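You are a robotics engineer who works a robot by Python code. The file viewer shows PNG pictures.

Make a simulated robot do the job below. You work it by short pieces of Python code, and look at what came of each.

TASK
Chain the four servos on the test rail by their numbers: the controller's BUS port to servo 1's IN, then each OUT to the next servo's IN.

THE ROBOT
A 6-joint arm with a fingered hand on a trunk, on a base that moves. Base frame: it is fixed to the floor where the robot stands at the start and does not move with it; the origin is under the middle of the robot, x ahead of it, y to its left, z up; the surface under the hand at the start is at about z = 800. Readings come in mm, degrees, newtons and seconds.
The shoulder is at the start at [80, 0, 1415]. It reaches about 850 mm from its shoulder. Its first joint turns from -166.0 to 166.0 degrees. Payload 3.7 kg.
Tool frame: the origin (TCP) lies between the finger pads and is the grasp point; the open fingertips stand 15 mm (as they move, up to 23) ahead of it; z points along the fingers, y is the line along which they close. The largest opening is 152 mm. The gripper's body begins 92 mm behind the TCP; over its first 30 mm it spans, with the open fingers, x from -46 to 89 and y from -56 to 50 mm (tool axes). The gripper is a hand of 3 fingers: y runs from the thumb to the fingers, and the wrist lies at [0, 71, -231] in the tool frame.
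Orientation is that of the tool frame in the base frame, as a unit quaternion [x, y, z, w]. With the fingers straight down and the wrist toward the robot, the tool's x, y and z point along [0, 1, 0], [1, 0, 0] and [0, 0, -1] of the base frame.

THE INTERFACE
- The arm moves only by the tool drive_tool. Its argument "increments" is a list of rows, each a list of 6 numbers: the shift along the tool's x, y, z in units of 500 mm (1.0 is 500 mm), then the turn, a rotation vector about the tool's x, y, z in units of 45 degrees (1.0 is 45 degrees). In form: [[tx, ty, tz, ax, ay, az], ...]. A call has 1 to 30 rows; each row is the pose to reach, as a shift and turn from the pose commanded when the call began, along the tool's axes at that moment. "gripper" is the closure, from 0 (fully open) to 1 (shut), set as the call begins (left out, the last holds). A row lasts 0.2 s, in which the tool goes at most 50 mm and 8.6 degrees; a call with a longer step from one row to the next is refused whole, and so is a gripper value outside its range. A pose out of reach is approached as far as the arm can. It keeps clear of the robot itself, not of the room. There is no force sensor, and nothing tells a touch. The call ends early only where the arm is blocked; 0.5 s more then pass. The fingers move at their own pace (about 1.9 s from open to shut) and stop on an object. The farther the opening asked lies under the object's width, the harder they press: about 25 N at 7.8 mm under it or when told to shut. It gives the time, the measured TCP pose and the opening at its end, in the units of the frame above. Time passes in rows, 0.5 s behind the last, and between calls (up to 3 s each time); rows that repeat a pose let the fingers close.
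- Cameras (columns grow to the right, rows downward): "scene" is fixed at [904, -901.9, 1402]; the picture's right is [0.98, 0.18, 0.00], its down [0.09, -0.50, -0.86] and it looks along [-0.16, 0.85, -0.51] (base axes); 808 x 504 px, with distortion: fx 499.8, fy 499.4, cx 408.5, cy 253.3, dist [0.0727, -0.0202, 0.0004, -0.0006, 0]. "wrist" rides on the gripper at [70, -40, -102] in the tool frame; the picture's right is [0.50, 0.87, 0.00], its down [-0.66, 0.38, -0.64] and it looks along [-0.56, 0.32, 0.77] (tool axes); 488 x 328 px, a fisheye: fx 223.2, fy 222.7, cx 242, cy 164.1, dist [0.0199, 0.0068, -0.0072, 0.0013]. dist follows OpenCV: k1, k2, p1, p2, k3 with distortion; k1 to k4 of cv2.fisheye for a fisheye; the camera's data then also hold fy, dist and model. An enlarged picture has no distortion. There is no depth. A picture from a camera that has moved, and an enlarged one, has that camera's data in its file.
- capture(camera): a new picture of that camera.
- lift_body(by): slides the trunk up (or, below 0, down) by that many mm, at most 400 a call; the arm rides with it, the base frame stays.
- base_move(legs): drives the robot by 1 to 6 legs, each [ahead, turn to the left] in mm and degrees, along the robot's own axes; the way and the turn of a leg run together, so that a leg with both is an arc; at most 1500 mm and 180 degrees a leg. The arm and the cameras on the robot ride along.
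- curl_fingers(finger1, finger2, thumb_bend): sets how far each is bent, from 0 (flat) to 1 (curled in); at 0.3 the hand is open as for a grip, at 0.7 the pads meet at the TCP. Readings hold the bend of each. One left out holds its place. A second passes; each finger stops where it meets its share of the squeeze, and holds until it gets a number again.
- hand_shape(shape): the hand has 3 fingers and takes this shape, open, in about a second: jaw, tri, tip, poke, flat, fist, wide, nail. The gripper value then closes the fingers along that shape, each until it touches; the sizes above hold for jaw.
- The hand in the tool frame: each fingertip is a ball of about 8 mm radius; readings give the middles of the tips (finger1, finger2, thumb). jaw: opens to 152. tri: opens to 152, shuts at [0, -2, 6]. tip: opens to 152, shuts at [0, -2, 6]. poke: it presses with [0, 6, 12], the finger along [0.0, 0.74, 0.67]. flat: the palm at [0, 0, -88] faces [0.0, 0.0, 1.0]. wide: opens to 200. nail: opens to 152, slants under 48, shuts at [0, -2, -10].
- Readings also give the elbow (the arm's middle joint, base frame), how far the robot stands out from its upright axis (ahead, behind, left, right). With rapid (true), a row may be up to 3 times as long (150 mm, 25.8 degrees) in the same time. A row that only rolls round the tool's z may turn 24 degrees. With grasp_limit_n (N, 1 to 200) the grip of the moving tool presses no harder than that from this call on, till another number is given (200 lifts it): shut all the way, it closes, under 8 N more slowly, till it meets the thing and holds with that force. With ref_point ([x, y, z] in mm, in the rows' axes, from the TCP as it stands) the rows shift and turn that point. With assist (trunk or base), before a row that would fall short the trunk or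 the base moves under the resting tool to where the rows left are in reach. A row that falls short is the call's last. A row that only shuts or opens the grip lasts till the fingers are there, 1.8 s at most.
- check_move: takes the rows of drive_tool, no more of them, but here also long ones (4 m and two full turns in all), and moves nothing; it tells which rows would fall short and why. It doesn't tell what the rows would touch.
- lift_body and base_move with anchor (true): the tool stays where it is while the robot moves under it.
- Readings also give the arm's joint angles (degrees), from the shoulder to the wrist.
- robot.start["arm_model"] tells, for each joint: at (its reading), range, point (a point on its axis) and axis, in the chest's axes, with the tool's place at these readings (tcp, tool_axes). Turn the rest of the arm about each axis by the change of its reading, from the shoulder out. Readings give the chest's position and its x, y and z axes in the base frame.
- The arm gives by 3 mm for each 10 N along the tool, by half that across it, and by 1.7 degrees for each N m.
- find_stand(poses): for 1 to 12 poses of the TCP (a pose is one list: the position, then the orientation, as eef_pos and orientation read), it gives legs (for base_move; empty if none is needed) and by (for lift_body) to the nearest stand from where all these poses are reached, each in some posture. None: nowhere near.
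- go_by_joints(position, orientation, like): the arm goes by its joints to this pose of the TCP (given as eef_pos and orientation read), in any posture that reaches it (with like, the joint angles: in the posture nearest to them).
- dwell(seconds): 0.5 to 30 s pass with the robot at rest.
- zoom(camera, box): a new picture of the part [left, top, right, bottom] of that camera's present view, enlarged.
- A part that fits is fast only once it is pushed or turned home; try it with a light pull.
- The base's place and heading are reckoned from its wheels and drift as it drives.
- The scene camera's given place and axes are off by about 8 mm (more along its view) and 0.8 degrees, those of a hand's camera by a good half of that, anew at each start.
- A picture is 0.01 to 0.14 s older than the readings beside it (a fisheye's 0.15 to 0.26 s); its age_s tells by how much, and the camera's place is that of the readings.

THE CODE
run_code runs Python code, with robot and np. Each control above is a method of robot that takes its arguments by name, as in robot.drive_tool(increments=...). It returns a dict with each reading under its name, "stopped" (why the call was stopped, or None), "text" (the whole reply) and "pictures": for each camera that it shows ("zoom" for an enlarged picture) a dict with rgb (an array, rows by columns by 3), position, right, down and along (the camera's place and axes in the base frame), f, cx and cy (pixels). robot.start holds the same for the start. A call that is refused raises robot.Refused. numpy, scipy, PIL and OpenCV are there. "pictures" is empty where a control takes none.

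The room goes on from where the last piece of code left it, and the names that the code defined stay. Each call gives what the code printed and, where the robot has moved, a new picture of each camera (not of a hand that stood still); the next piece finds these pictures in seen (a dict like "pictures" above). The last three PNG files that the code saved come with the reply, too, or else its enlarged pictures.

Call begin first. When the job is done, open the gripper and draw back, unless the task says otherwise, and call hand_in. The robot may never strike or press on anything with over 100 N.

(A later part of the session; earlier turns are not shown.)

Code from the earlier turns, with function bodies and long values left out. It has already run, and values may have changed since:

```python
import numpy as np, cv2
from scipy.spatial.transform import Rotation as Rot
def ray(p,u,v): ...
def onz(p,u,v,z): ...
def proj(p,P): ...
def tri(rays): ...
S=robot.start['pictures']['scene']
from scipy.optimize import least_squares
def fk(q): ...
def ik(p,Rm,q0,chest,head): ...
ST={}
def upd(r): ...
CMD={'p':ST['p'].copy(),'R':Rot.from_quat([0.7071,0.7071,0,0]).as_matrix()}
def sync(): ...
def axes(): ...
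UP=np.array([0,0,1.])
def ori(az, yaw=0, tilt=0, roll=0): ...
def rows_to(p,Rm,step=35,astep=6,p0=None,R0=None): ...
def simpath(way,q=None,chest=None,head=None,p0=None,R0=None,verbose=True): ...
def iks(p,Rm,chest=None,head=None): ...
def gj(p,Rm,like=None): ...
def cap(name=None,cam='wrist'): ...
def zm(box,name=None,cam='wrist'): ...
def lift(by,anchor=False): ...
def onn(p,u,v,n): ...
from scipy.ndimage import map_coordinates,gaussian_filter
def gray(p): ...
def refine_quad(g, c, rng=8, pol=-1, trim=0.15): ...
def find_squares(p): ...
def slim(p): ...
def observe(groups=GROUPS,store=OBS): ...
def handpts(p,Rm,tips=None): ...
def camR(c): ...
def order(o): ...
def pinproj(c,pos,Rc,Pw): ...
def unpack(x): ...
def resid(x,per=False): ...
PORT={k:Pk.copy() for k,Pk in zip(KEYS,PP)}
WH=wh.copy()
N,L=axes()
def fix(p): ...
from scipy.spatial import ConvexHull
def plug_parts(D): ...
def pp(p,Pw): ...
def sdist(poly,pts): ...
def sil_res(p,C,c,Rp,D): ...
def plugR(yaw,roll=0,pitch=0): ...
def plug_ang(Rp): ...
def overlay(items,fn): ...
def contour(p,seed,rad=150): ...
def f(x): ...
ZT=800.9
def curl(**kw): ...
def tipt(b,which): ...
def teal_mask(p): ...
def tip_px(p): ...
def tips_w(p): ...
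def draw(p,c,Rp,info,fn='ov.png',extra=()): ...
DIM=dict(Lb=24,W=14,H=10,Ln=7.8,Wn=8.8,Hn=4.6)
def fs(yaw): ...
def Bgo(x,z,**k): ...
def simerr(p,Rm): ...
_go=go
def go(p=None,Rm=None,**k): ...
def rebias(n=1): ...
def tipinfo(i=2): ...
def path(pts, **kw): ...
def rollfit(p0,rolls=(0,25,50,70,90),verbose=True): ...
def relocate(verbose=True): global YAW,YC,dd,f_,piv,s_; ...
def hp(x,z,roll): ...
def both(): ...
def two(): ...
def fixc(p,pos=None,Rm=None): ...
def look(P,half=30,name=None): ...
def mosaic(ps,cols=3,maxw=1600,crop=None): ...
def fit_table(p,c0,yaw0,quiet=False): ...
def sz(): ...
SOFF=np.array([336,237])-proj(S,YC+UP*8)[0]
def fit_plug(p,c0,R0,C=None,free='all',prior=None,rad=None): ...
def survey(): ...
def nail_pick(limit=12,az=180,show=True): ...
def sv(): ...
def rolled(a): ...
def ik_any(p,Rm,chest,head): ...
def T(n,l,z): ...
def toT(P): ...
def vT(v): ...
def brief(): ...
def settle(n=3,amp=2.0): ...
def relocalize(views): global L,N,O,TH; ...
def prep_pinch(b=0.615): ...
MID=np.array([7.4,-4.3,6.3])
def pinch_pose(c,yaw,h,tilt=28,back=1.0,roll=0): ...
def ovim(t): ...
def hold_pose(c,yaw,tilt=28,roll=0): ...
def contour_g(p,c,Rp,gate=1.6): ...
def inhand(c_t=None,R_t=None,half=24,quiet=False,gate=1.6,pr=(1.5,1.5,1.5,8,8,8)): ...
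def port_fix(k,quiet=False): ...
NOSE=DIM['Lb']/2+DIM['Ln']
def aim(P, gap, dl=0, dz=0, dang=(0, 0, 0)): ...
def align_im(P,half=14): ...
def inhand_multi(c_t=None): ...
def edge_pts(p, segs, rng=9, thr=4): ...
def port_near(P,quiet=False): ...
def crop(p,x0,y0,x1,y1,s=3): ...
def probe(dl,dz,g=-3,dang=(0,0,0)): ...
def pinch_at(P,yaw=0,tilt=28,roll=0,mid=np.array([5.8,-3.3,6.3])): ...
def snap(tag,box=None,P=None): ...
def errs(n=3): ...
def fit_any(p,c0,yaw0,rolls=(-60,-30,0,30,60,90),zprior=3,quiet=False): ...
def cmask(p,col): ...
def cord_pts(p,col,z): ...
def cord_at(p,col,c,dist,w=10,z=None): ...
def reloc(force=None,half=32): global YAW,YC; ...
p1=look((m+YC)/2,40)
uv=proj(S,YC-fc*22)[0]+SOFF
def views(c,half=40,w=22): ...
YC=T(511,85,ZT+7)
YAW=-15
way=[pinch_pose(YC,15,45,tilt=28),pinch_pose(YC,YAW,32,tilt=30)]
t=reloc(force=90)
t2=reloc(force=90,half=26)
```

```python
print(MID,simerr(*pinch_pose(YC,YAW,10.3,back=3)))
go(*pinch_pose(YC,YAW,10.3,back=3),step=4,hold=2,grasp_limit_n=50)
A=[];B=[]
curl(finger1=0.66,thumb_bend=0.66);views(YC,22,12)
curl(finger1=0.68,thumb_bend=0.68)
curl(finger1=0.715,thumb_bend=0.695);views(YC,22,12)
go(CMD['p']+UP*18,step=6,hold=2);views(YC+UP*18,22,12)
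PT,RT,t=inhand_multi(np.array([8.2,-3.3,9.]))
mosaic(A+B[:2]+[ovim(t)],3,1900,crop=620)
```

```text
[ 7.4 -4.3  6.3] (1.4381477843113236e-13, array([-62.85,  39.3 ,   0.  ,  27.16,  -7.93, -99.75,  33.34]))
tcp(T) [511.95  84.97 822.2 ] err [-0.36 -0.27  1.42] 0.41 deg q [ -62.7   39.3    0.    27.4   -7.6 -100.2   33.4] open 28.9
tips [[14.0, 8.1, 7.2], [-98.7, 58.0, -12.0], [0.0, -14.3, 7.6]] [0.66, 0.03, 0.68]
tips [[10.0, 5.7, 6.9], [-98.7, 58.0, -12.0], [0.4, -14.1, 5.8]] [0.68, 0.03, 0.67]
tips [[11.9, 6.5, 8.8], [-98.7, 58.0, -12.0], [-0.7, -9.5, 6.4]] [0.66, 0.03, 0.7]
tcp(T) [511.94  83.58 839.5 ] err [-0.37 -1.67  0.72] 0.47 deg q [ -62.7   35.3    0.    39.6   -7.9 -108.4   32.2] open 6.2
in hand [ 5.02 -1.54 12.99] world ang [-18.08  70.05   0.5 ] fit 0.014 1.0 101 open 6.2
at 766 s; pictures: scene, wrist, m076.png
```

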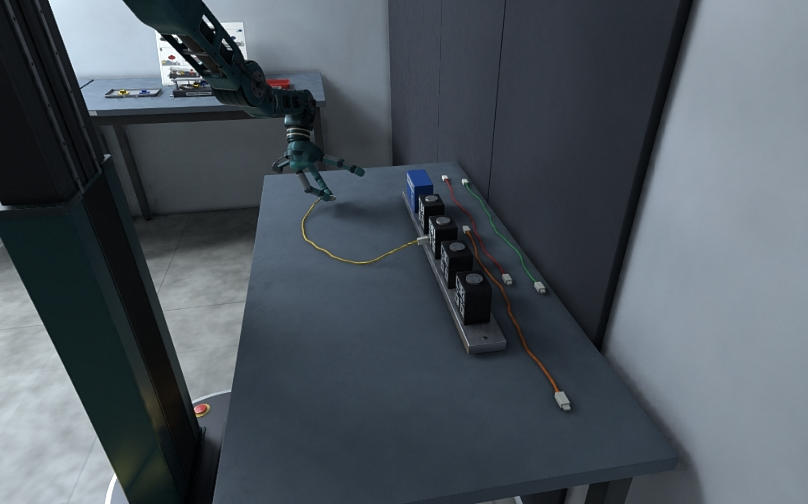

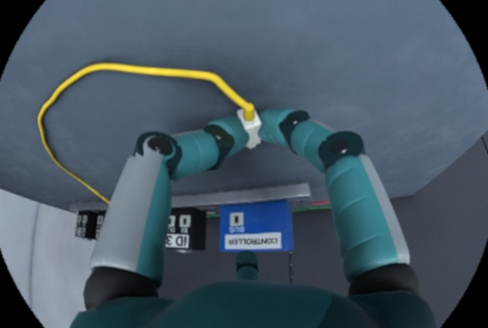

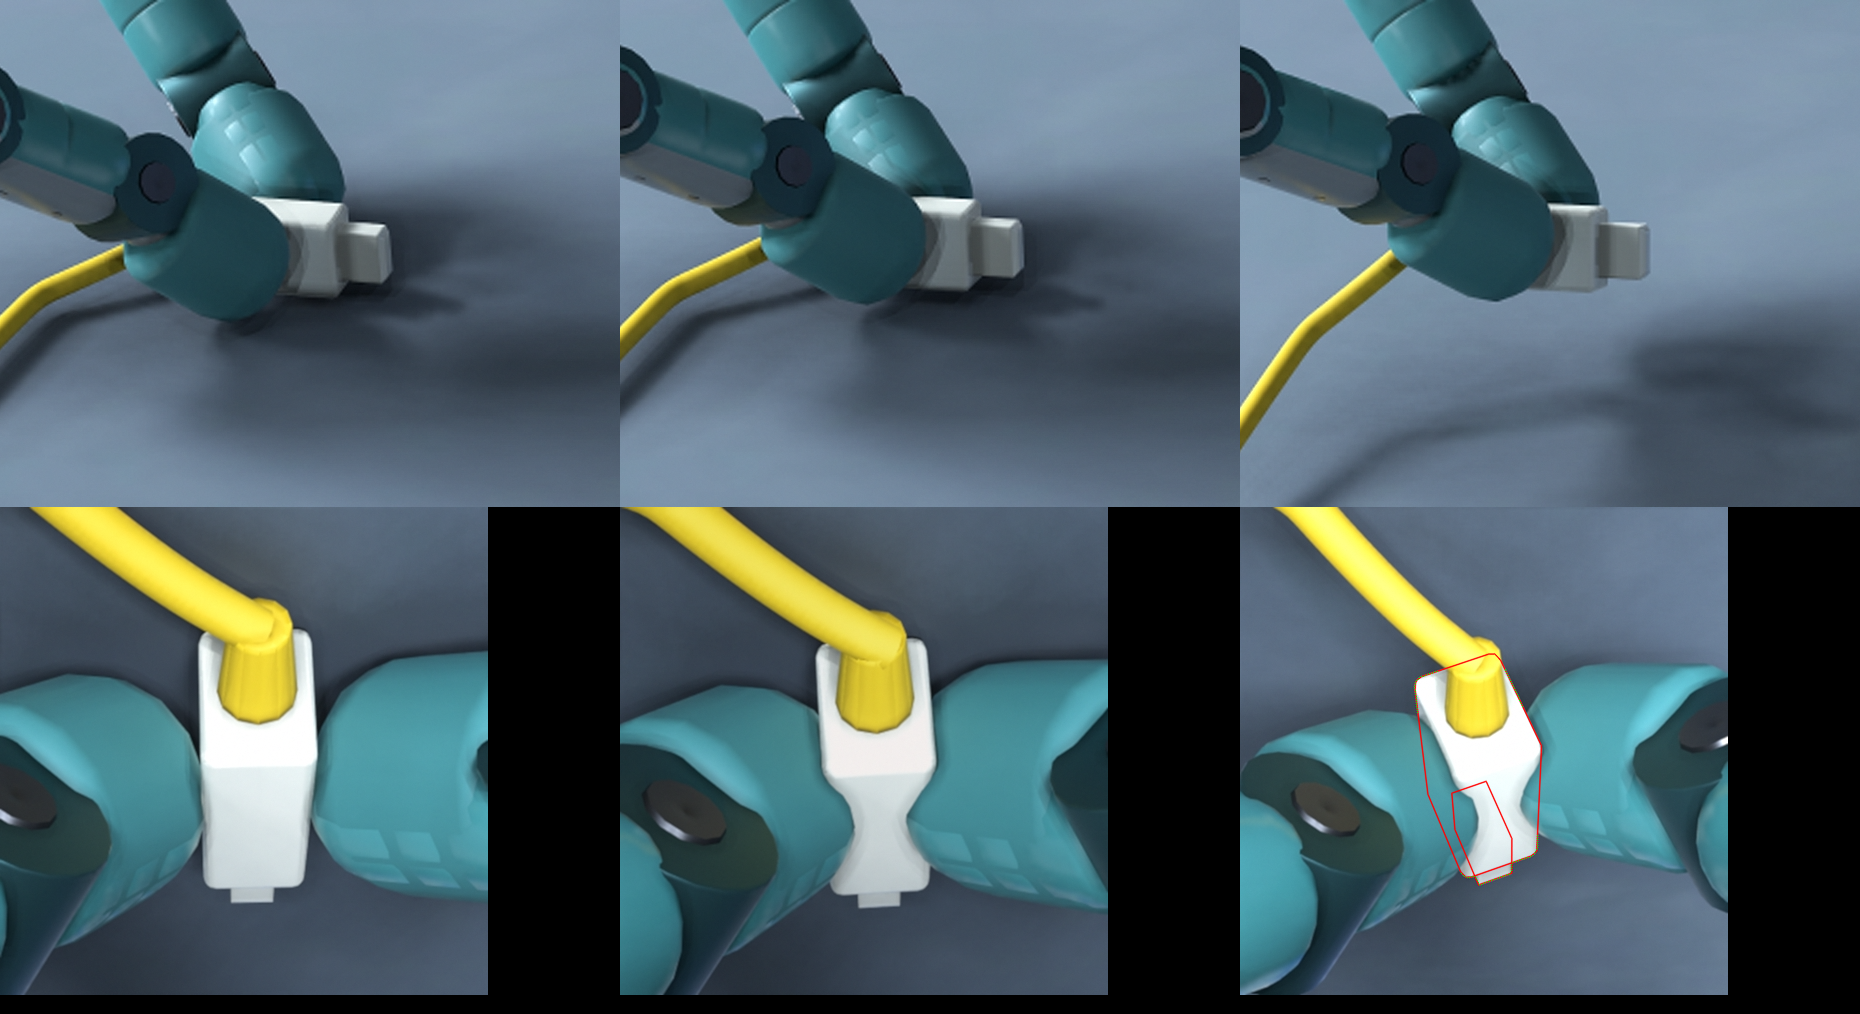

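```python
A=[];B=[]
go(CMD['p']-UP*18,step=5,hold=2)
curl(finger1=0.69,thumb_bend=0.675)
curl(finger1=0.625,thumb_bend=0.625);views(YC,22,12)
t=reloc(force=90,half=24)
for h in (9.5,8.5,7.5):
    go(*pinch_pose(YC,YAW,h,back=3),step=2,hold=2);views(YC,22,12)
mosaic(A+B,4,1900,crop=480)
```

```text
tcp(T) [513.57  84.45 823.5 ] err [ 1.26 -0.8   2.72] 0.31 deg q [ -62.7   39.3    0.    27.4   -7.6 -100.1   33.4] open 6.1
tips [[12.8, 7.8, 9.4], [-98.7, 58.0, -12.0], [0.4, -13.0, 6.7]] [0.65, 0.03, 0.68]
tips [[15.6, 9.1, 10.2], [-98.7, 58.0, -12.0], [-0.2, -23.8, 6.6]] [0.63, 0.03, 0.62]
plug [511.34  82.76 805.43] [-26.66  90.09   0.17] 0.015 1.0
tcp(T) [512.2   84.23 822.5 ] err [-0.58  2.17  2.52] 0.27 deg q [-62.   43.4   0.   19.   -5.  -96.   38.1] open 19.8
tcp(T) [510.96  83.   822.4 ] err [-1.82  0.93  3.42] 0.22 deg q [-62.   44.7   0.   15.5  -5.  -94.1  38.2] open 17.7
tcp(T) [511.22  81.18 821.2 ] err [-1.56 -0.89  3.22] 0.19 deg q [-62.   44.8   0.   15.3  -5.1 -94.1  38.4] open 23.6
at 773 s; pictures: scene, wrist, m077.png
```

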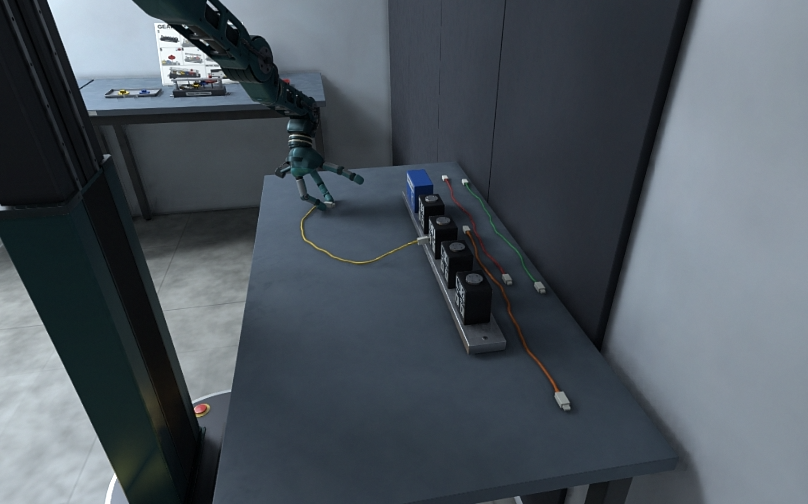

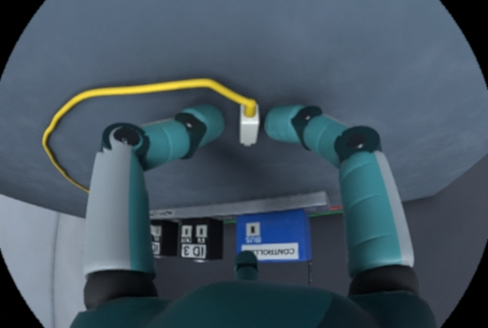

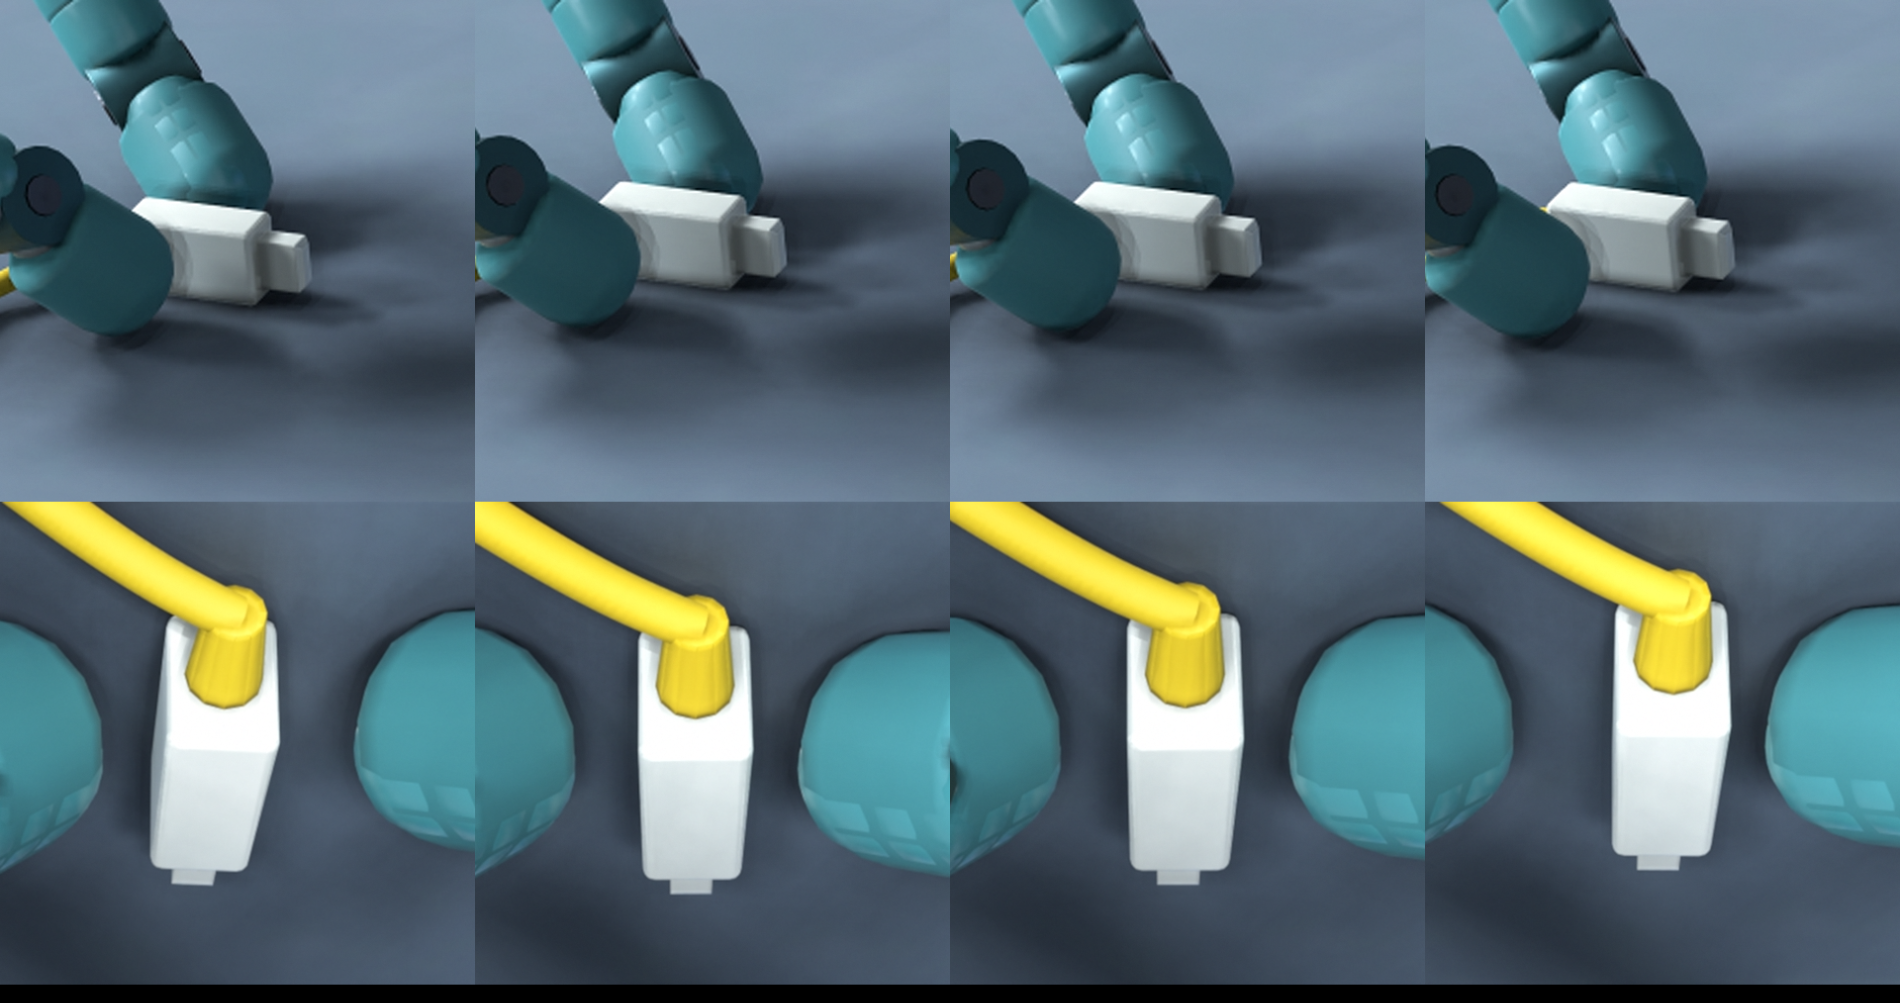

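```python
A=[];B=[]
go(CMD['p']+UP*10,step=5,hold=2,quiet=True);print(ST['r']['fingertips'])
lift(-20,anchor=True)
go(*pinch_pose(YC,YAW,18,back=3,tilt=22),hold=2,grasp_limit_n=25)
t=reloc(force=90,half=24)
print(simerr(*pinch_pose(YC,YAW,10,back=3,tilt=22)))
go(*pinch_pose(YC,YAW,12.5,back=3,tilt=22),step=3,hold=1)
curl(finger1=0.655,thumb_bend=0.655)
go(*pinch_pose(YC,YAW,10,back=3,tilt=22),step=2,hold=2);views(YC,22,12)
curl(finger1=0.69,thumb_bend=0.685);views(YC,22,12)
go(CMD['p']+UP*14,step=5,hold=3);views(YC+UP*14,22,12)
PT,RT,t=inhand_multi(np.array([6.5,-3.3,11.]))
mosaic(A+B[:2]+[ovim(t)],3,1900,crop=620)
```

```text
[[18.9, 11.0, 7.6], [-98.7, 58.0, -12.0], [-0.4, -23.5, 5.9]]
tcp(T) [512.83  82.27 829.8 ] err [0.05 0.21 1.82] 0.25 deg q [ -62.    36.     0.    40.2   -5.4 -110.1   36.7] open 25.7
chest [ 251.5 -167.  1400.2]
tcp(T) [512.93  81.7  829.4 ] err [-0.73  0.07  1.45] 0.35 deg q [ -58.9   35.3    0.    43.3   -1.7 -112.4   32.1] open 25.7
plug [510.7   82.25 805.49] [-28.05  90.03  -0.14] 0.015 1.0
(5.956638466482195e-13, array([ -58.99,   36.57,    0.  ,   38.79,   -1.1 , -109.17,   33.72]))
tcp(T) [512.84  81.19 822.3 ] err [-0.14  0.14 -0.15] 0.23 deg q [ -58.8   36.2    0.    40.    -1.  -110.2   33.5] open 25.7
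tips [[16.3, 9.0, 6.0], [-98.7, 58.0, -12.0], [0.7, -17.3, 5.6]] [0.65, 0.03, 0.65]
tcp(T) [511.89  81.24 820.7 ] err [-1.09  0.18  0.75] 0.24 deg q [ -58.8   36.7    0.    38.5   -1.  -109.1   33.6] open 16.2
tips [[10.1, 5.7, 6.9], [-98.7, 58.0, -12.0], [-0.3, -11.5, 6.7]] [0.68, 0.03, 0.68]
tcp(T) [512.98  81.57 833.7 ] err [ 0.    0.51 -0.25] 0.24 deg q [ -58.8   35.1    0.    44.7   -1.  -113.7   33.5] open 6.4
in hand [ 4.01 -3.77 11.61] world ang [-32.44  89.71   1.12] fit 0.027 1.0 135 open 6.4
at 781 s; pictures: scene, wrist, m078.png
```

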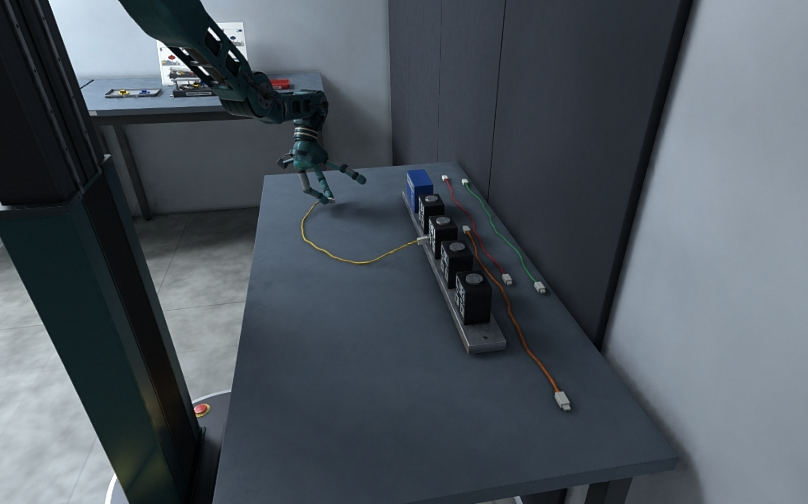

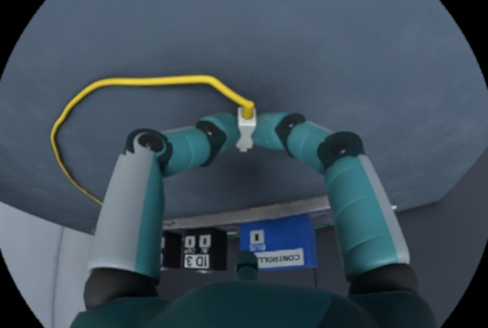

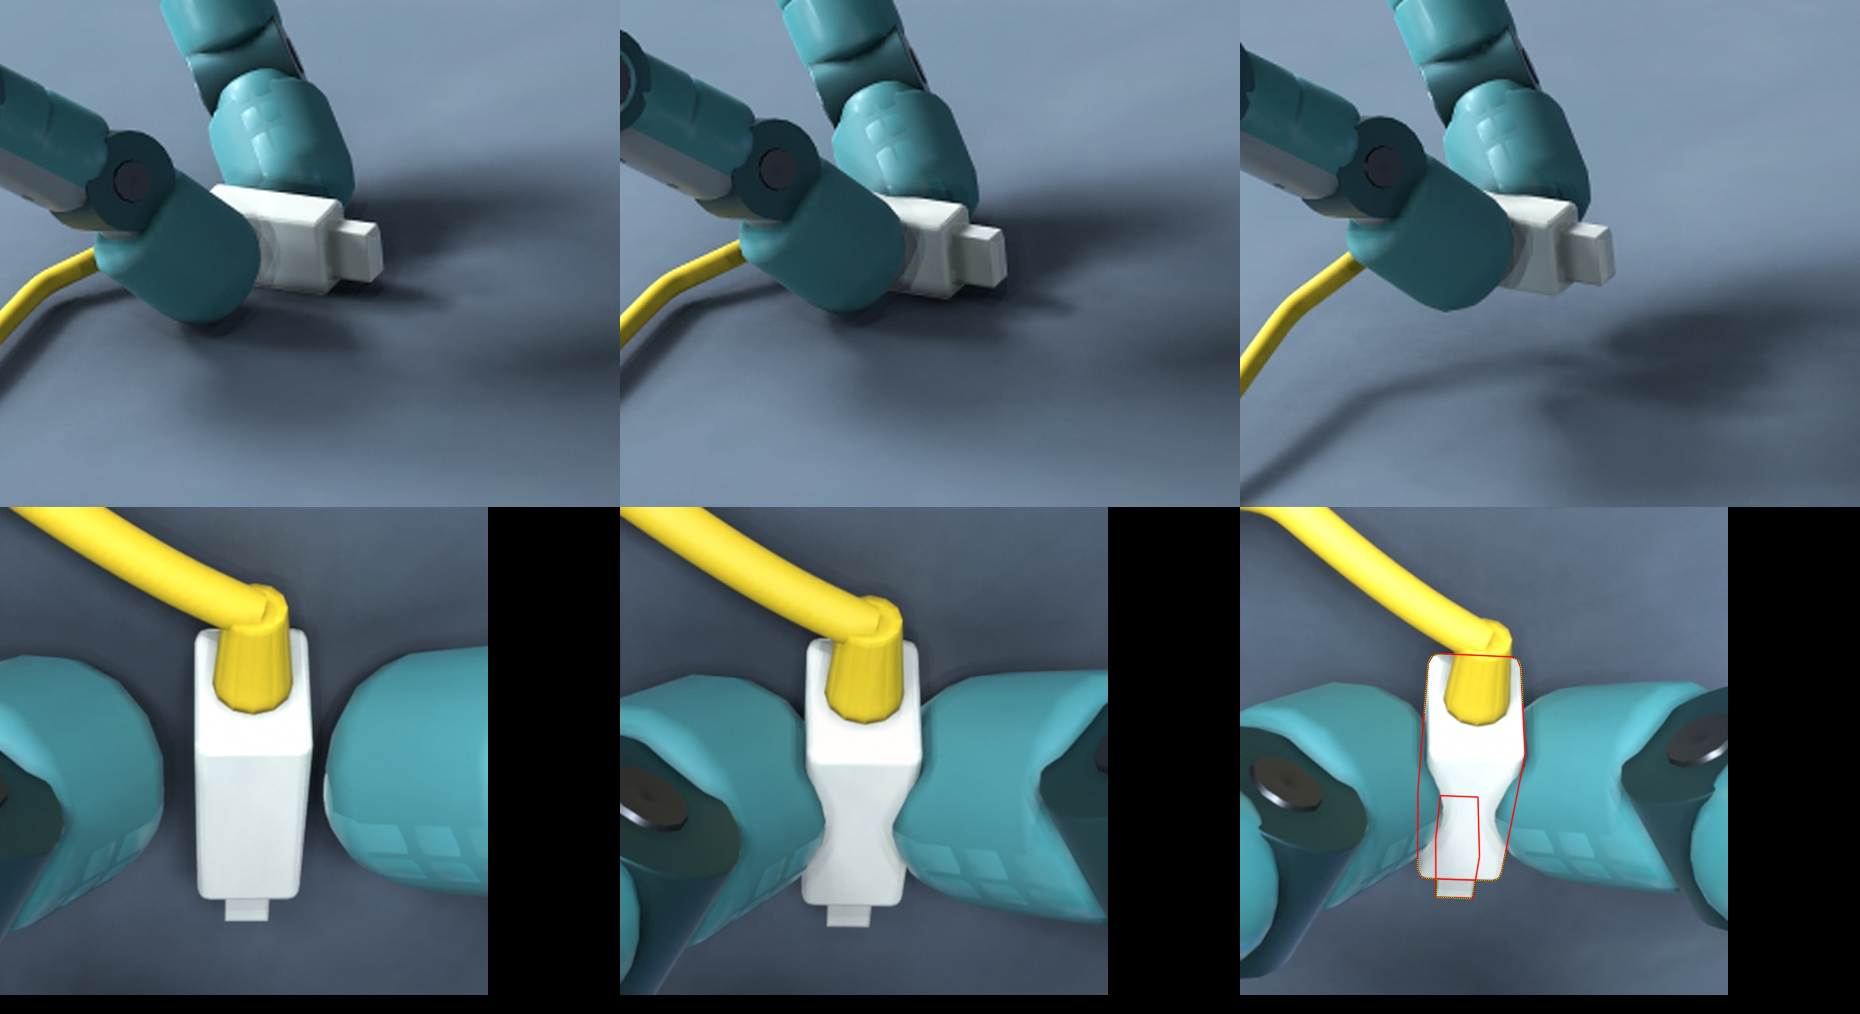

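```python
P=PORT['BUS']
way=[(CMD['p']+UP*3+N*20-L*10,Rot.from_rotvec(UP*np.radians(25)).as_matrix()@CMD['R']),aim(P,80,dz=0),aim(P,42,dz=1)]
simpath(way+[aim(P,-5)])
for w_ in way: go(*w_,step=15,astep=5,hold=1)
Pp,p1=port_fix('BUS')
PT,RT,t=inhand()
uv=proj(S,CMD['p'])[0]+SOFF
mosaic([p1,ovim(t),zm([uv[0]-30,uv[1]-50,uv[0]+70,uv[1]+20],cam='scene')],3,1900)
```

```text
sim [532.98  71.06 836.95] q [ -58.66   28.13    0.     57.22  -16.56 -115.      5.42] worst 5.2 jump 8
  sim [625.47  -9.96 858.87] q [ -42.29   24.31    0.     69.74  -27.43 -114.68  -22.77] worst 7.3 jump 7
  sim [663.47  -9.96 859.87] q [ -39.14   30.46    0.     59.43  -27.67 -109.52  -23.69] worst 0.0 jump 10
  sim [710.47  -9.96 858.87] q [-35.76  40.9    0.    39.54 -27.6  -99.59 -22.26] worst 0.0 jump 11
Traceback (most recent call last):
  File "code134", line 4, in <module>
    for w_ in way: go(*w_,step=15,astep=5,hold=1)
                   ~~^^^^^^^^^^^^^^^^^^^^^^^^^^^^
  File "code27", line 12, in go
    if w>1: raise RuntimeError('not reachable in sim %.1f %s'%(w,q))
            ^^^^^^^^^^^^^^^^^^^^^^^^^^^^^^^^^^^^^^^^^^^^^^^^^^^^^^^^
RuntimeError: not reachable in sim 5.2 [ -58.66   28.13    0.     57.22  -16.56 -115.      5.42]
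at 781 s; pictures: none, as the robot has not moved
```

```python
lift(15)
way=[(CMD['p']-UP*2+N*25-L*10,Rot.from_rotvec(UP*np.radians(25)).as_matrix()@CMD['R']),aim(P,80,dz=-8),aim(P,42,dz=1)]
simpath(way+[aim(P,-5)])
for w_ in way: go(*w_,step=15,astep=5,hold=1)
Pp,p1=port_fix('BUS')
PT,RT,t=inhand()
uv=proj(S,CMD['p'])[0]+SOFF
mosaic([p1,ovim(t),zm([uv[0]-30,uv[1]-50,uv[0]+70,uv[1]+20],cam='scene')],3,1900)
```

```text
tcp(T) [511.67  80.68 850.7 ] err [0. 0. 0.] 0.00 deg q [ -58.8   34.5    0.    47.    -1.  -115.3   33.4] open 6.4
chest [ 251.8 -167.5 1412.6]
  sim [536.67  70.68 848.7 ] q [ -58.13   28.41    0.     57.01  -16.54 -115.      4.79] worst 4.8 jump 8
  sim [625.47  -9.96 850.87] q [ -42.34   24.83    0.     64.44  -26.51 -110.43  -20.36] worst 0.7 jump 9
  sim [663.47  -9.96 859.87] q [ -39.19   31.02    0.     55.69  -27.18 -106.73  -22.11] worst 0.0 jump 9
  sim [710.47  -9.96 858.87] q [-35.81  42.83   0.    32.78 -27.29 -95.33 -19.97] worst 0.0 jump 14
Traceback (most recent call last):
  File "code135", line 4, in <module>
    for w_ in way: go(*w_,step=15,astep=5,hold=1)
                   ~~^^^^^^^^^^^^^^^^^^^^^^^^^^^^
  File "code27", line 12, in go
    if w>1: raise RuntimeError('not reachable in sim %.1f %s'%(w,q))
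            ^^^^^^^^^^^^^^^^^^^^^^^^^^^^^^^^^^^^^^^^^^^^^^^^^^^^^^^^
RuntimeError: not reachable in sim 4.8 [ -58.13   28.41    0.     57.01  -16.54 -115.      4.79]
at 782 s; pictures: scene, wrist
```

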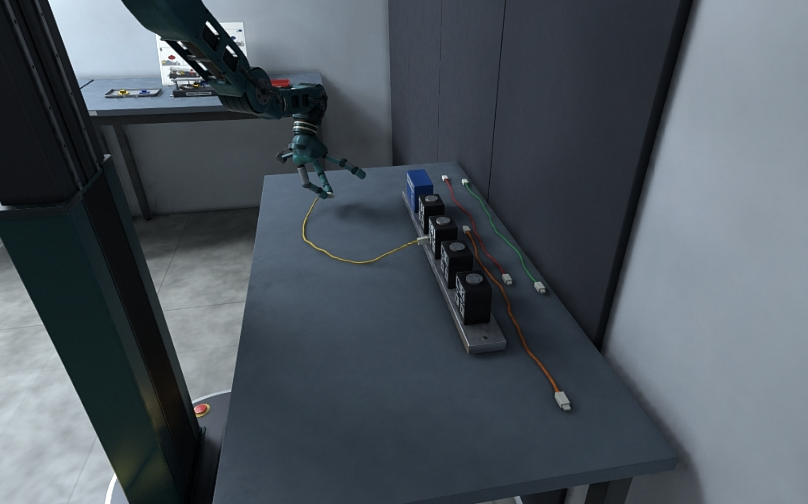

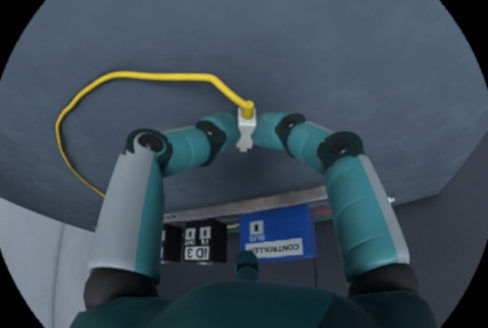

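```python
_go(CMD['p']-UP*12+N*15,CMD['R'],step=8,quiet=True)
way=[(CMD['p']+N*25-L*10,Rot.from_rotvec(UP*np.radians(25)).as_matrix()@CMD['R']),aim(P,80,dz=-10),aim(P,42,dz=1)]
simpath(way+[aim(P,-5)])
for w_ in way: go(*w_,step=15,astep=5,hold=1)
Pp,p1=port_fix('BUS')
PT,RT,t=inhand()
uv=proj(S,CMD['p'])[0]+SOFF
mosaic([p1,ovim(t),zm([uv[0]-30,uv[1]-50,uv[0]+70,uv[1]+20],cam='scene')],3,1900)
```

```text
sim [551.67  70.68 838.7 ] q [ -56.59   30.88    0.     50.44  -16.72 -110.77    4.44] worst 0.0 jump 7
  sim [625.47  -9.96 848.87] q [ -42.43   25.03    0.     63.14  -26.3  -109.48  -19.76] worst 0.0 jump 8
  sim [663.47  -9.96 859.87] q [ -39.28   31.18    0.     54.87  -27.06 -106.18  -21.72] worst 0.0 jump 8
  sim [710.47  -9.96 858.87] q [-35.89  43.39   0.    31.07 -27.22 -94.33 -19.37] worst 0.0 jump 14
tcp(T) [552.4   70.63 837.9 ] err [ 0.73 -0.05 -0.8 ] 0.18 deg q [ -56.2   31.2    0.    49.7  -16.7 -110.4    4.3] open 6.4
tcp(T) [626.5  -10.02 849.  ] err [ 1.03 -0.06  0.13] 0.63 deg q [ -42.4   25.2    0.    62.8  -26.7 -109.4  -19.4] open 7.5
tcp(T) [665.11  -9.8  859.7 ] err [ 1.64  0.16 -0.17] 0.40 deg q [ -39.1   31.8    0.    53.6  -27.3 -105.9  -21.3] open 6.6
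port BUS offset [2.57 0.04 1.55] ['BUS'] rms 0.53
in hand [ 3.83 -3.93 12.09] world ang [-1.72 94.05  0.24] fit 0.141 0.61 205 open 6.6
at 788 s; pictures: scene, wrist, m079.png
```

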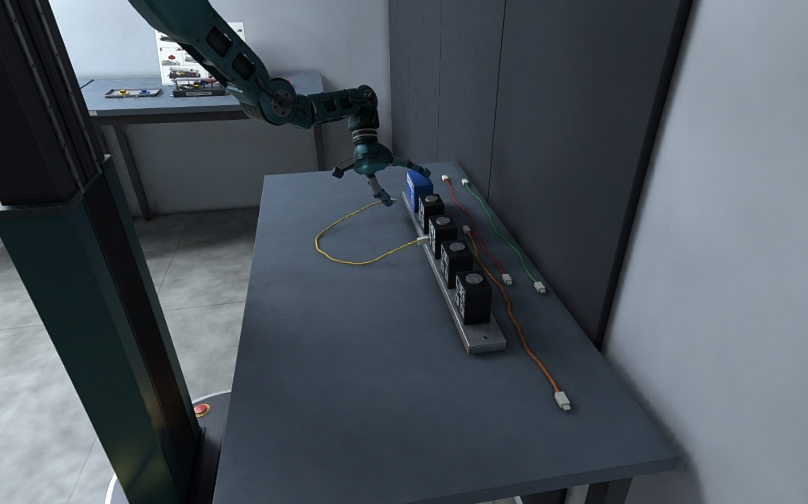

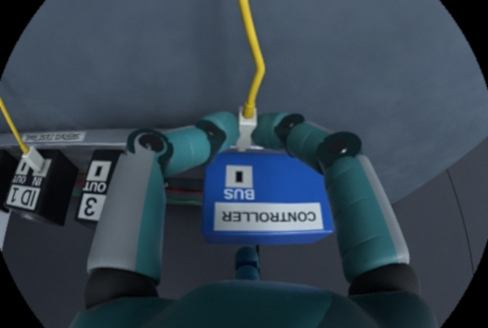

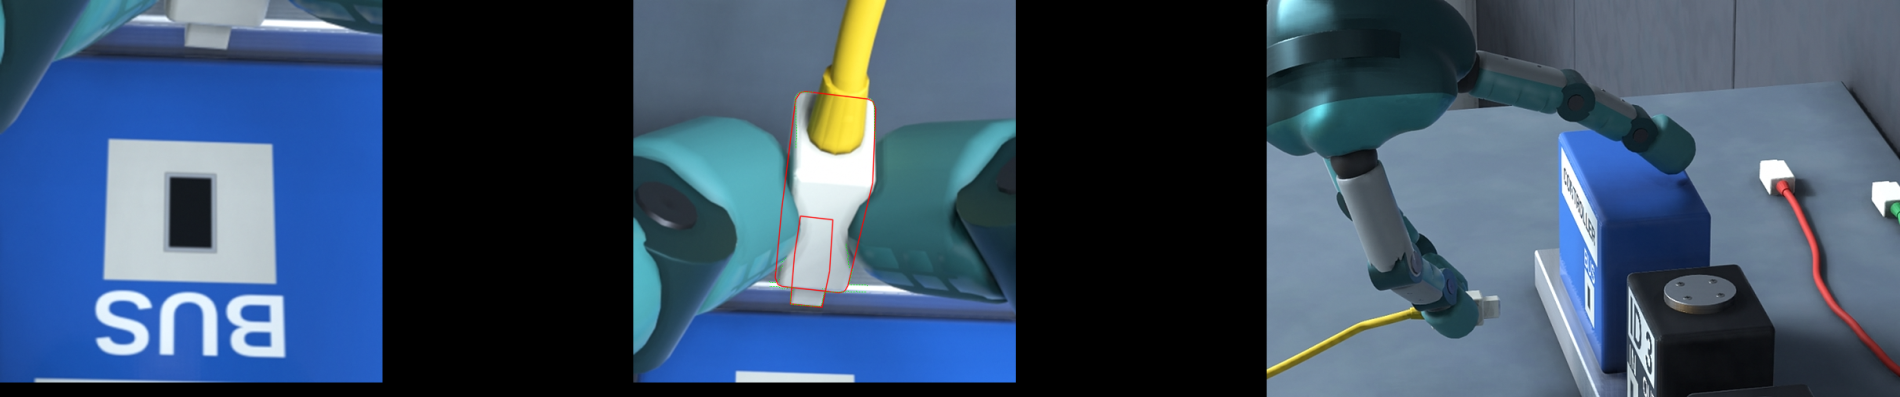

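```python
print(handpts(CMD['p'],CMD['R']),ST['r']['fingertips'])
go(*aim(Pp,24,dz=0),step=8,hold=2)
PT,RT,t=inhand();PT,RT,t=inhand()
go(*aim(Pp,22,dz=0),step=8,hold=2)
PT,RT,t2=inhand()
Pn=port_near(Pp)
mosaic([ovim(t),ovim(t2),align_im(Pn,20)],3,1900)
```

```text
[[659.44   0.71 851.33]
 [763.51  -1.65 908.6 ]
 [660.53 -22.32 849.95]
 [552.09 -18.6  926.39]
 [630.78 -13.04 945.81]] [[10.7, 6.4, 6.9], [-95.8, 56.4, -9.7], [0.1, -14.1, 7.8]]
tcp(T) [684.33  -9.77 859.2 ] err [ 0.53 -1.   -1.51] 0.37 deg q [ -39.    39.3    0.    38.4  -30.1 -100.9  -20.3] open 6.6
in hand [ 2.86 -3.03 14.79] world ang [ 0.43 90.2   3.3 ] fit 0.12 0.66 181 open 6.6
in hand [ 2.77 -2.99 14.99] world ang [ 0.18 89.51  3.49] fit 0.101 0.68 191 open 6.6
tcp(T) [685.36  -8.77 861.1 ] err [ 0.9   0.51 -1.95] 0.18 deg q [ -37.8   41.9    0.    34.8  -28.2 -101.   -22.4] open 6.6
in hand [ 2.39 -2.7  15.87] world ang [-0.17 89.83  1.6 ] fit 0.126 0.6 200 open 6.6
near offset [-2.58 -1.01  1.52] 32 med 0.05
at 790 s; pictures: scene, wrist, m080.png
```

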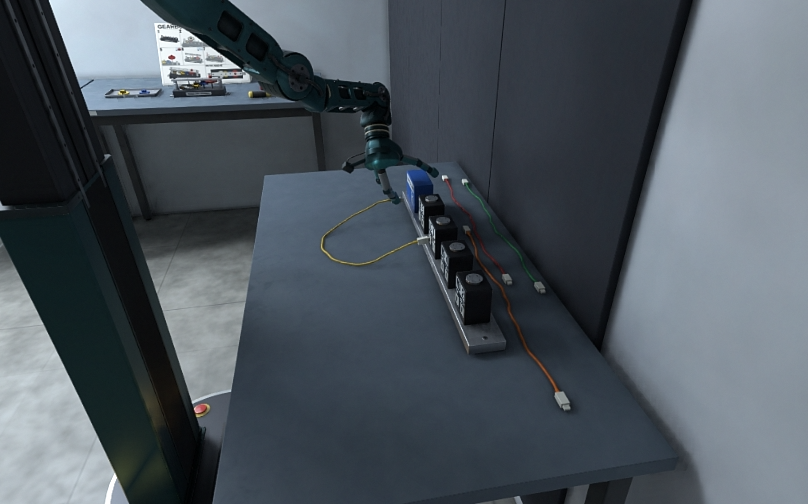

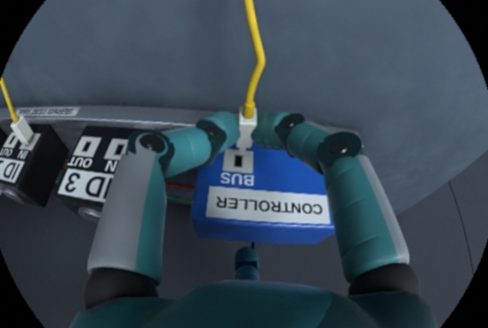

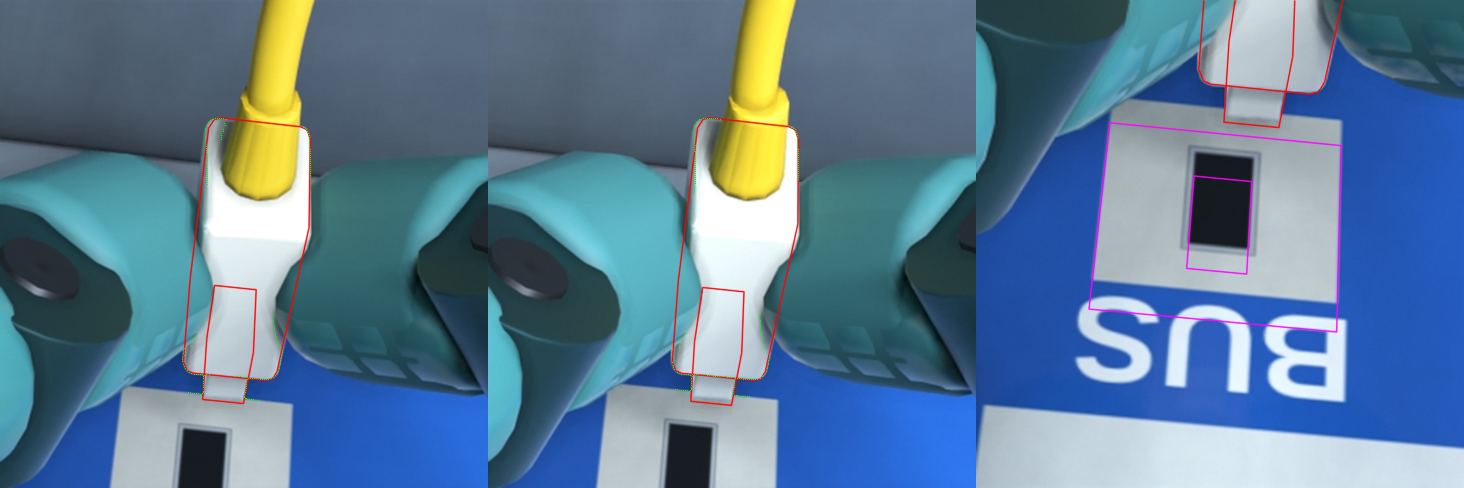

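```python
def bad_mask(p):
    h=cv2.cvtColor(np.ascontiguousarray(p['rgb']),cv2.COLOR_RGB2HSV).astype(int)
    teal=(h[...,0]>=80)&(h[...,0]<=101)&(h[...,1]>55)&(h[...,2]>22)
    cord=((h[...,0]<80)|(h[...,0]>165))&(h[...,1]>90)&(h[...,2]>40)
    m=cv2.morphologyEx((teal|cord).astype(np.uint8),cv2.MORPH_OPEN,np.ones((3,3)))
    return m>0
def hulls(p,c,Rp):
    out=[]
    for part in plug_parts(DIM):
        q=pp(p,c+part@Rp.T);v=ConvexHull(q).vertices;out.append((q[v],part[v]))
    return out
def plug_edges(p,c,Rp,rng,thr=2.0):
    gI=gaussian_filter(p['rgb'].astype(float).min(2),0.8);bad=bad_mask(p).astype(float);H=hulls(p,c,Rp);E=[]
    s=np.arange(-rng,rng+.01,.25)
    for i,(q,X) in enumerate(H):
        other=H[1-i][0].astype(np.float32);cen=q.mean(0)
        for j in range(len(q)):
            a,b=q[j],q[(j+1)%len(q)];Ln=np.linalg.norm(b-a)
            if Ln<9: continue
            nr=np.array([(b-a)[1],-(b-a)[0]])/Ln
            if nr@(a-cen)<0:nr=-nr
            for t in np.arange(2,Ln-2,3 if i==0 else 1.5)/Ln:
                u=a+t*(b-a)
                if cv2.pointPolygonTest(other,(float(u[0]),float(u[1])),True)>-3: continue
                xy=u+np.arange(-rng-2,rng+2.1,1)[:,None]*nr
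                if xy.min()<1 or xy.max()>gI.shape[0]-2: continue
                if map_coordinates(bad,[xy[:,1],xy[:,0]],order=0).any(): continue
                xy=u+s[:,None]*nr;v=map_coordinates(gI,[xy[:,1],xy[:,0]],order=1);gr=-np.gradient(v,.25)
                k=gr.argmax()
                if gr[k]<thr or k<2 or k>len(s)-3: continue
                w=np.clip(gr-0.5*gr[k],0,None)*(abs(s-s[k])<3)
                E.append((X[j]+t*(X[(j+1)%len(q)]-X[j]),u+nr*(w@s)/w.sum(),nr))
    return E
def track(c0,R0,half=24,sig=(0.7,0.7,0.4,4,4,4),rngs=(10,6,4),p=None):
    p=look(c0,half) if p is None else p
    vd=(c0-p['position']);mmpx=np.linalg.norm(vd)/p['f'];vd/=np.linalg.norm(vd);e1=np.cross(vd,UP);e1/=np.linalg.norm(e1);Bm=np.c_[e1,np.cross(vd,e1),vd]
    mk=lambda x:(c0+Bm@x[:3],Rot.from_rotvec(np.radians(x[3:])).as_matrix()@R0)
    x=np.zeros(6)
    for rng in rngs:
        E=plug_edges(p,*mk(x),rng)
        if len(E)<10: print('few edges');break
        X=np.array([e[0] for e in E]);U=np.array([e[1] for e in E]);Nn=np.array([e[2] for e in E]);sc=rng/4*0.1
        def f(x):
            c,Rp=mk(x);r=((pp(p,c+X@Rp.T)-U)*Nn).sum(1)*mmpx
            return np.r_[np.sign(r)*np.sqrt(np.log1p((r/sc)**2))*0.6,x/np.array(sig)]
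        x=least_squares(f,x).x
    c,Rp=mk(x);r=abs(((pp(p,c+X@Rp.T)-U)*Nn).sum(1))*mmpx
    return p,c,Rp,dict(C=U,med=round(float(np.median(r)),3),n=len(E),x=x)
def ih(quiet=False,**k):
    global PT,RT
    t=track(CMD['p']+CMD['R']@PT,CMD['R']@RT,**k);p,c,Rp,info=t
    PT=(c-CMD['p'])@CMD['R'];RT=CMD['R'].T@Rp
    if not quiet:print('in hand',PT,'ang',plug_ang(Rp),'med',info['med'],info['n'],'dx',info['x'])
    return t
def port_photo(P,half=17,search=3.5,quiet=False,plug=True,sn=1.0):
    # coarse: correlate a drawn port with the picture; fine: edges of square and slot
    p=look(P,half);gI=gaussian_filter(p['rgb'].astype(float).min(2),0.8);bad=bad_mask(p).astype(np.uint8)
    if plug:
        for q,_ in hulls(p,CMD['p']+CMD['R']@PT,CMD['R']@RT):cv2.fillConvexPoly(bad,np.round(q).astype(np.int32),1)
    bad=cv2.dilate(bad,np.ones((9,9)))
    ll,zz=np.meshgrid(np.arange(-13,13.1,.4),np.arange(-11.5,11.3,.4));ll=ll.ravel();zz=zz.ravel()
    tm=((abs(ll)<WH[0])&(abs(zz)<WH[1])&~((abs(ll)<2.4)&(abs(zz)<4.7))).astype(float);best=(-2,None)
    for dl in np.arange(-search,search+.01,.35):
        for dz in np.arange(-search,search+.01,.35):
            u=np.round(pp(p,P+L*(ll+dl)[:,None]+UP*(zz+dz)[:,None])).astype(int);ok=(u.min(1)>=0)&(u.max(1)<488);u=u[ok];k=bad[u[:,1],u[:,0]]==0
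            cc=np.corrcoef(gI[u[k,1],u[k,0]],tm[ok][k])[0,1]
            if cc>best[0]:best=(cc,L*dl+UP*dz)
    d=best[1];a,b=WH
    for rng in (7,4):
        Q=P+d;E=[];s=np.arange(-rng,rng+.01,.25)
        segs=[(Q+sg*UP*b+L*a*0.9,Q+sg*UP*b-L*a*0.9,sg*UP) for sg in(1,-1)]+[(Q+sg*L*a+UP*b*0.9,Q+sg*L*a-UP*b*0.9,sg*L) for sg in(1,-1)]
        for A_,B_,o in segs:
            for t in np.linspace(0,1,24):
                X=A_+t*(B_-A_);u=pp(p,X[None])[0];tg=pp(p,(X+(B_-A_)*.01)[None])[0]-u;tg/=np.linalg.norm(tg);nr=np.array([tg[1],-tg[0]])
                if nr@(pp(p,(X+o)[None])[0]-u)<0:nr=-nr
                xy=u+s[:,None]*nr
                if xy.min()<1 or xy.max()>486 or map_coordinates(bad,[xy[:,1],xy[:,0]],order=0).any():continue
                gr=-np.gradient(map_coordinates(gI,[xy[:,1],xy[:,0]],order=1),.25);k=gr.argmax()
                if gr[k]<4:continue
                w=np.clip(gr-0.5*gr[k],0,None)*(abs(s-s[k])<3);E.append((X-d,u+nr*(w@s)/w.sum(),nr))
        X=np.array([e[0] for e in E]);U=np.array([e[1] for e in E]);Nn=np.array([e[2] for e in E])
        sol=least_squares(lambda x:np.r_[((pp(p,X+x)-U)*Nn).sum(1),(x@N)/sn],d,loss='cauchy',f_scale=0.7);d=sol.x
    if not quiet:print('port offset',vT(d),'corr %.2f'%best[0],len(E),'med px %.2f'%np.median(abs(sol.fun[:-1])))
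    return P+d
PT=np.array([4.01,-3.77,11.61]);RT=ori(150,-28.05,22).T@plugR(-32.44,89.71,1.12)
t=ih();t=ih()
Pn=port_photo(Pp)
mosaic([ovim(t),align_im(Pn,20)],3,1900)
```

```text
in hand [ 4.22 -3.98 11.81] ang [ 0.13 88.53 -3.95] med 0.015 91 dx [ 0.09  0.34  0.03  1.79  0.85 -1.57]
in hand [ 4.2  -3.99 11.88] ang [ 0.15 88.57 -4.  ] med 0.018 91 dx [0.03 0.02 0.06 0.02 0.06 0.01]
port offset [-2.72 -1.02 -1.42] corr 0.88 84 med px 0.08
at 790 s; pictures: m081.png
```

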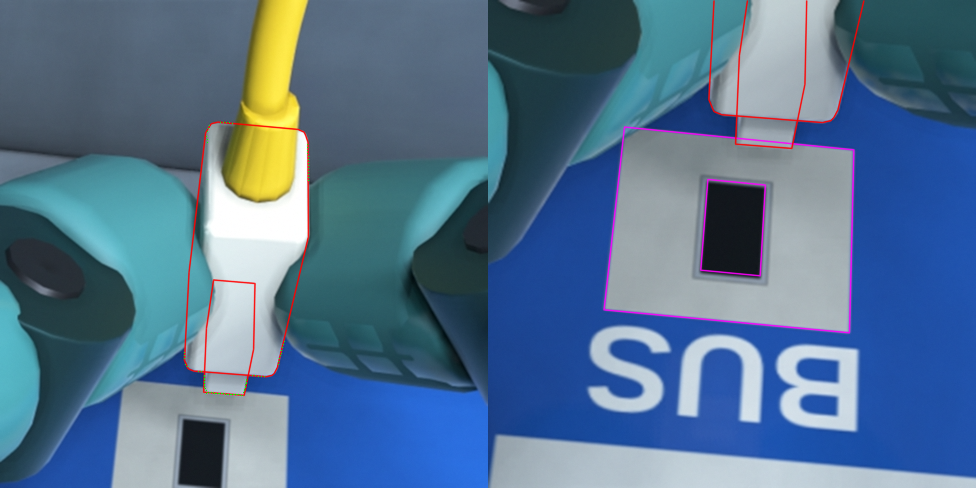

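```python
def rel(P):
    c=CMD['p']+CMD['R']@PT;Rp=CMD['R']@RT;return vT(c+Rp[:,0]*NOSE-P)
def step(gap,dl=0,dz=0,dang=(0,0,0),search=2.1,tr=True,st=4):
    global Pp
    path_to(*aim(Pp,gap,dl,dz,dang),step=st,hold=1)
    t=ih(quiet=True) if tr else None
    Pm=port_photo(Pp,search=search,quiet=True,sn=3)
    print('gap %.1f'%gap,'nose-port',rel(Pm),'ang',plug_ang(CMD['R']@RT),'dP',vT(Pm-Pp),'err',vT(ST['p']-CMD['p']),'PT',PT,t[3]['med'] if t else '')
    return Pm
def path_to(p,Rm,step=4,astep=3,hold=1,**kw):
    p0,R0=CMD['p'].copy(),CMD['R'].copy();rv=Rot.from_matrix(Rm@R0.T).as_rotvec()
    n=int(max(1,np.ceil(np.linalg.norm(p-p0)/step),np.ceil(np.degrees(np.linalg.norm(rv))/astep)))
    return path([(p0+(p-p0)*k/n,Rot.from_rotvec(rv*k/n).as_matrix()@R0) for k in range(1,n+1)]+[(p,Rm)]*hold,**kw)
Pp=Pn.copy();A=[]
for gap in (14,8,4,2,0.7):
    Pp=step(gap);A.append(align_im(Pp,16))
uv=proj(S,Pp)[0]+SOFF
mosaic(A[2:]+[crop(zm([uv[0]-9,uv[1]-9,uv[0]+9,uv[1]+9],cam='scene'),200,100,520,420,1.5)],4,1900)
```

```text
gap 14.0 nose-port [-14.84  -0.69   0.83] ang [-0.67 89.79  3.61] dP [1.   0.43 0.51] err [ 1.66  0.06 -0.69] PT [ 3.98 -3.92 11.86] 0.016
gap 8.0 nose-port [-8.14  0.96 -1.83] ang [ 0.74 90.44 -2.51] dP [-0.01 -0.63  0.69] err [ 2.34  0.5  -1.25] PT [ 4.19 -3.94 12.09] 0.029
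gap 4.0 nose-port [-5.87  0.22 -0.36] ang [-0.07 90.04 -0.29] dP [ 2.07 -0.24  0.14] err [ 0.5   0.02 -1.05] PT [ 4.05 -3.88 12.27] 0.027
gap 2.0 nose-port [0.07 0.09 0.54] ang [ 0.58 90.18 -0.07] dP [-1.95  0.24 -0.72] err [ 0.58  0.57 -0.91] PT [ 4.04 -3.74 12.45] 0.032
gap 0.7 nose-port [ 0.24 -1.12  0.22] ang [-1.44 88.5   1.31] dP [-0.71  1.25  0.07] err [ 1.19  0.27 -0.64] PT [ 4.14 -3.1  12.69] 0.042
at 794 s; pictures: scene, wrist, m082.png
```

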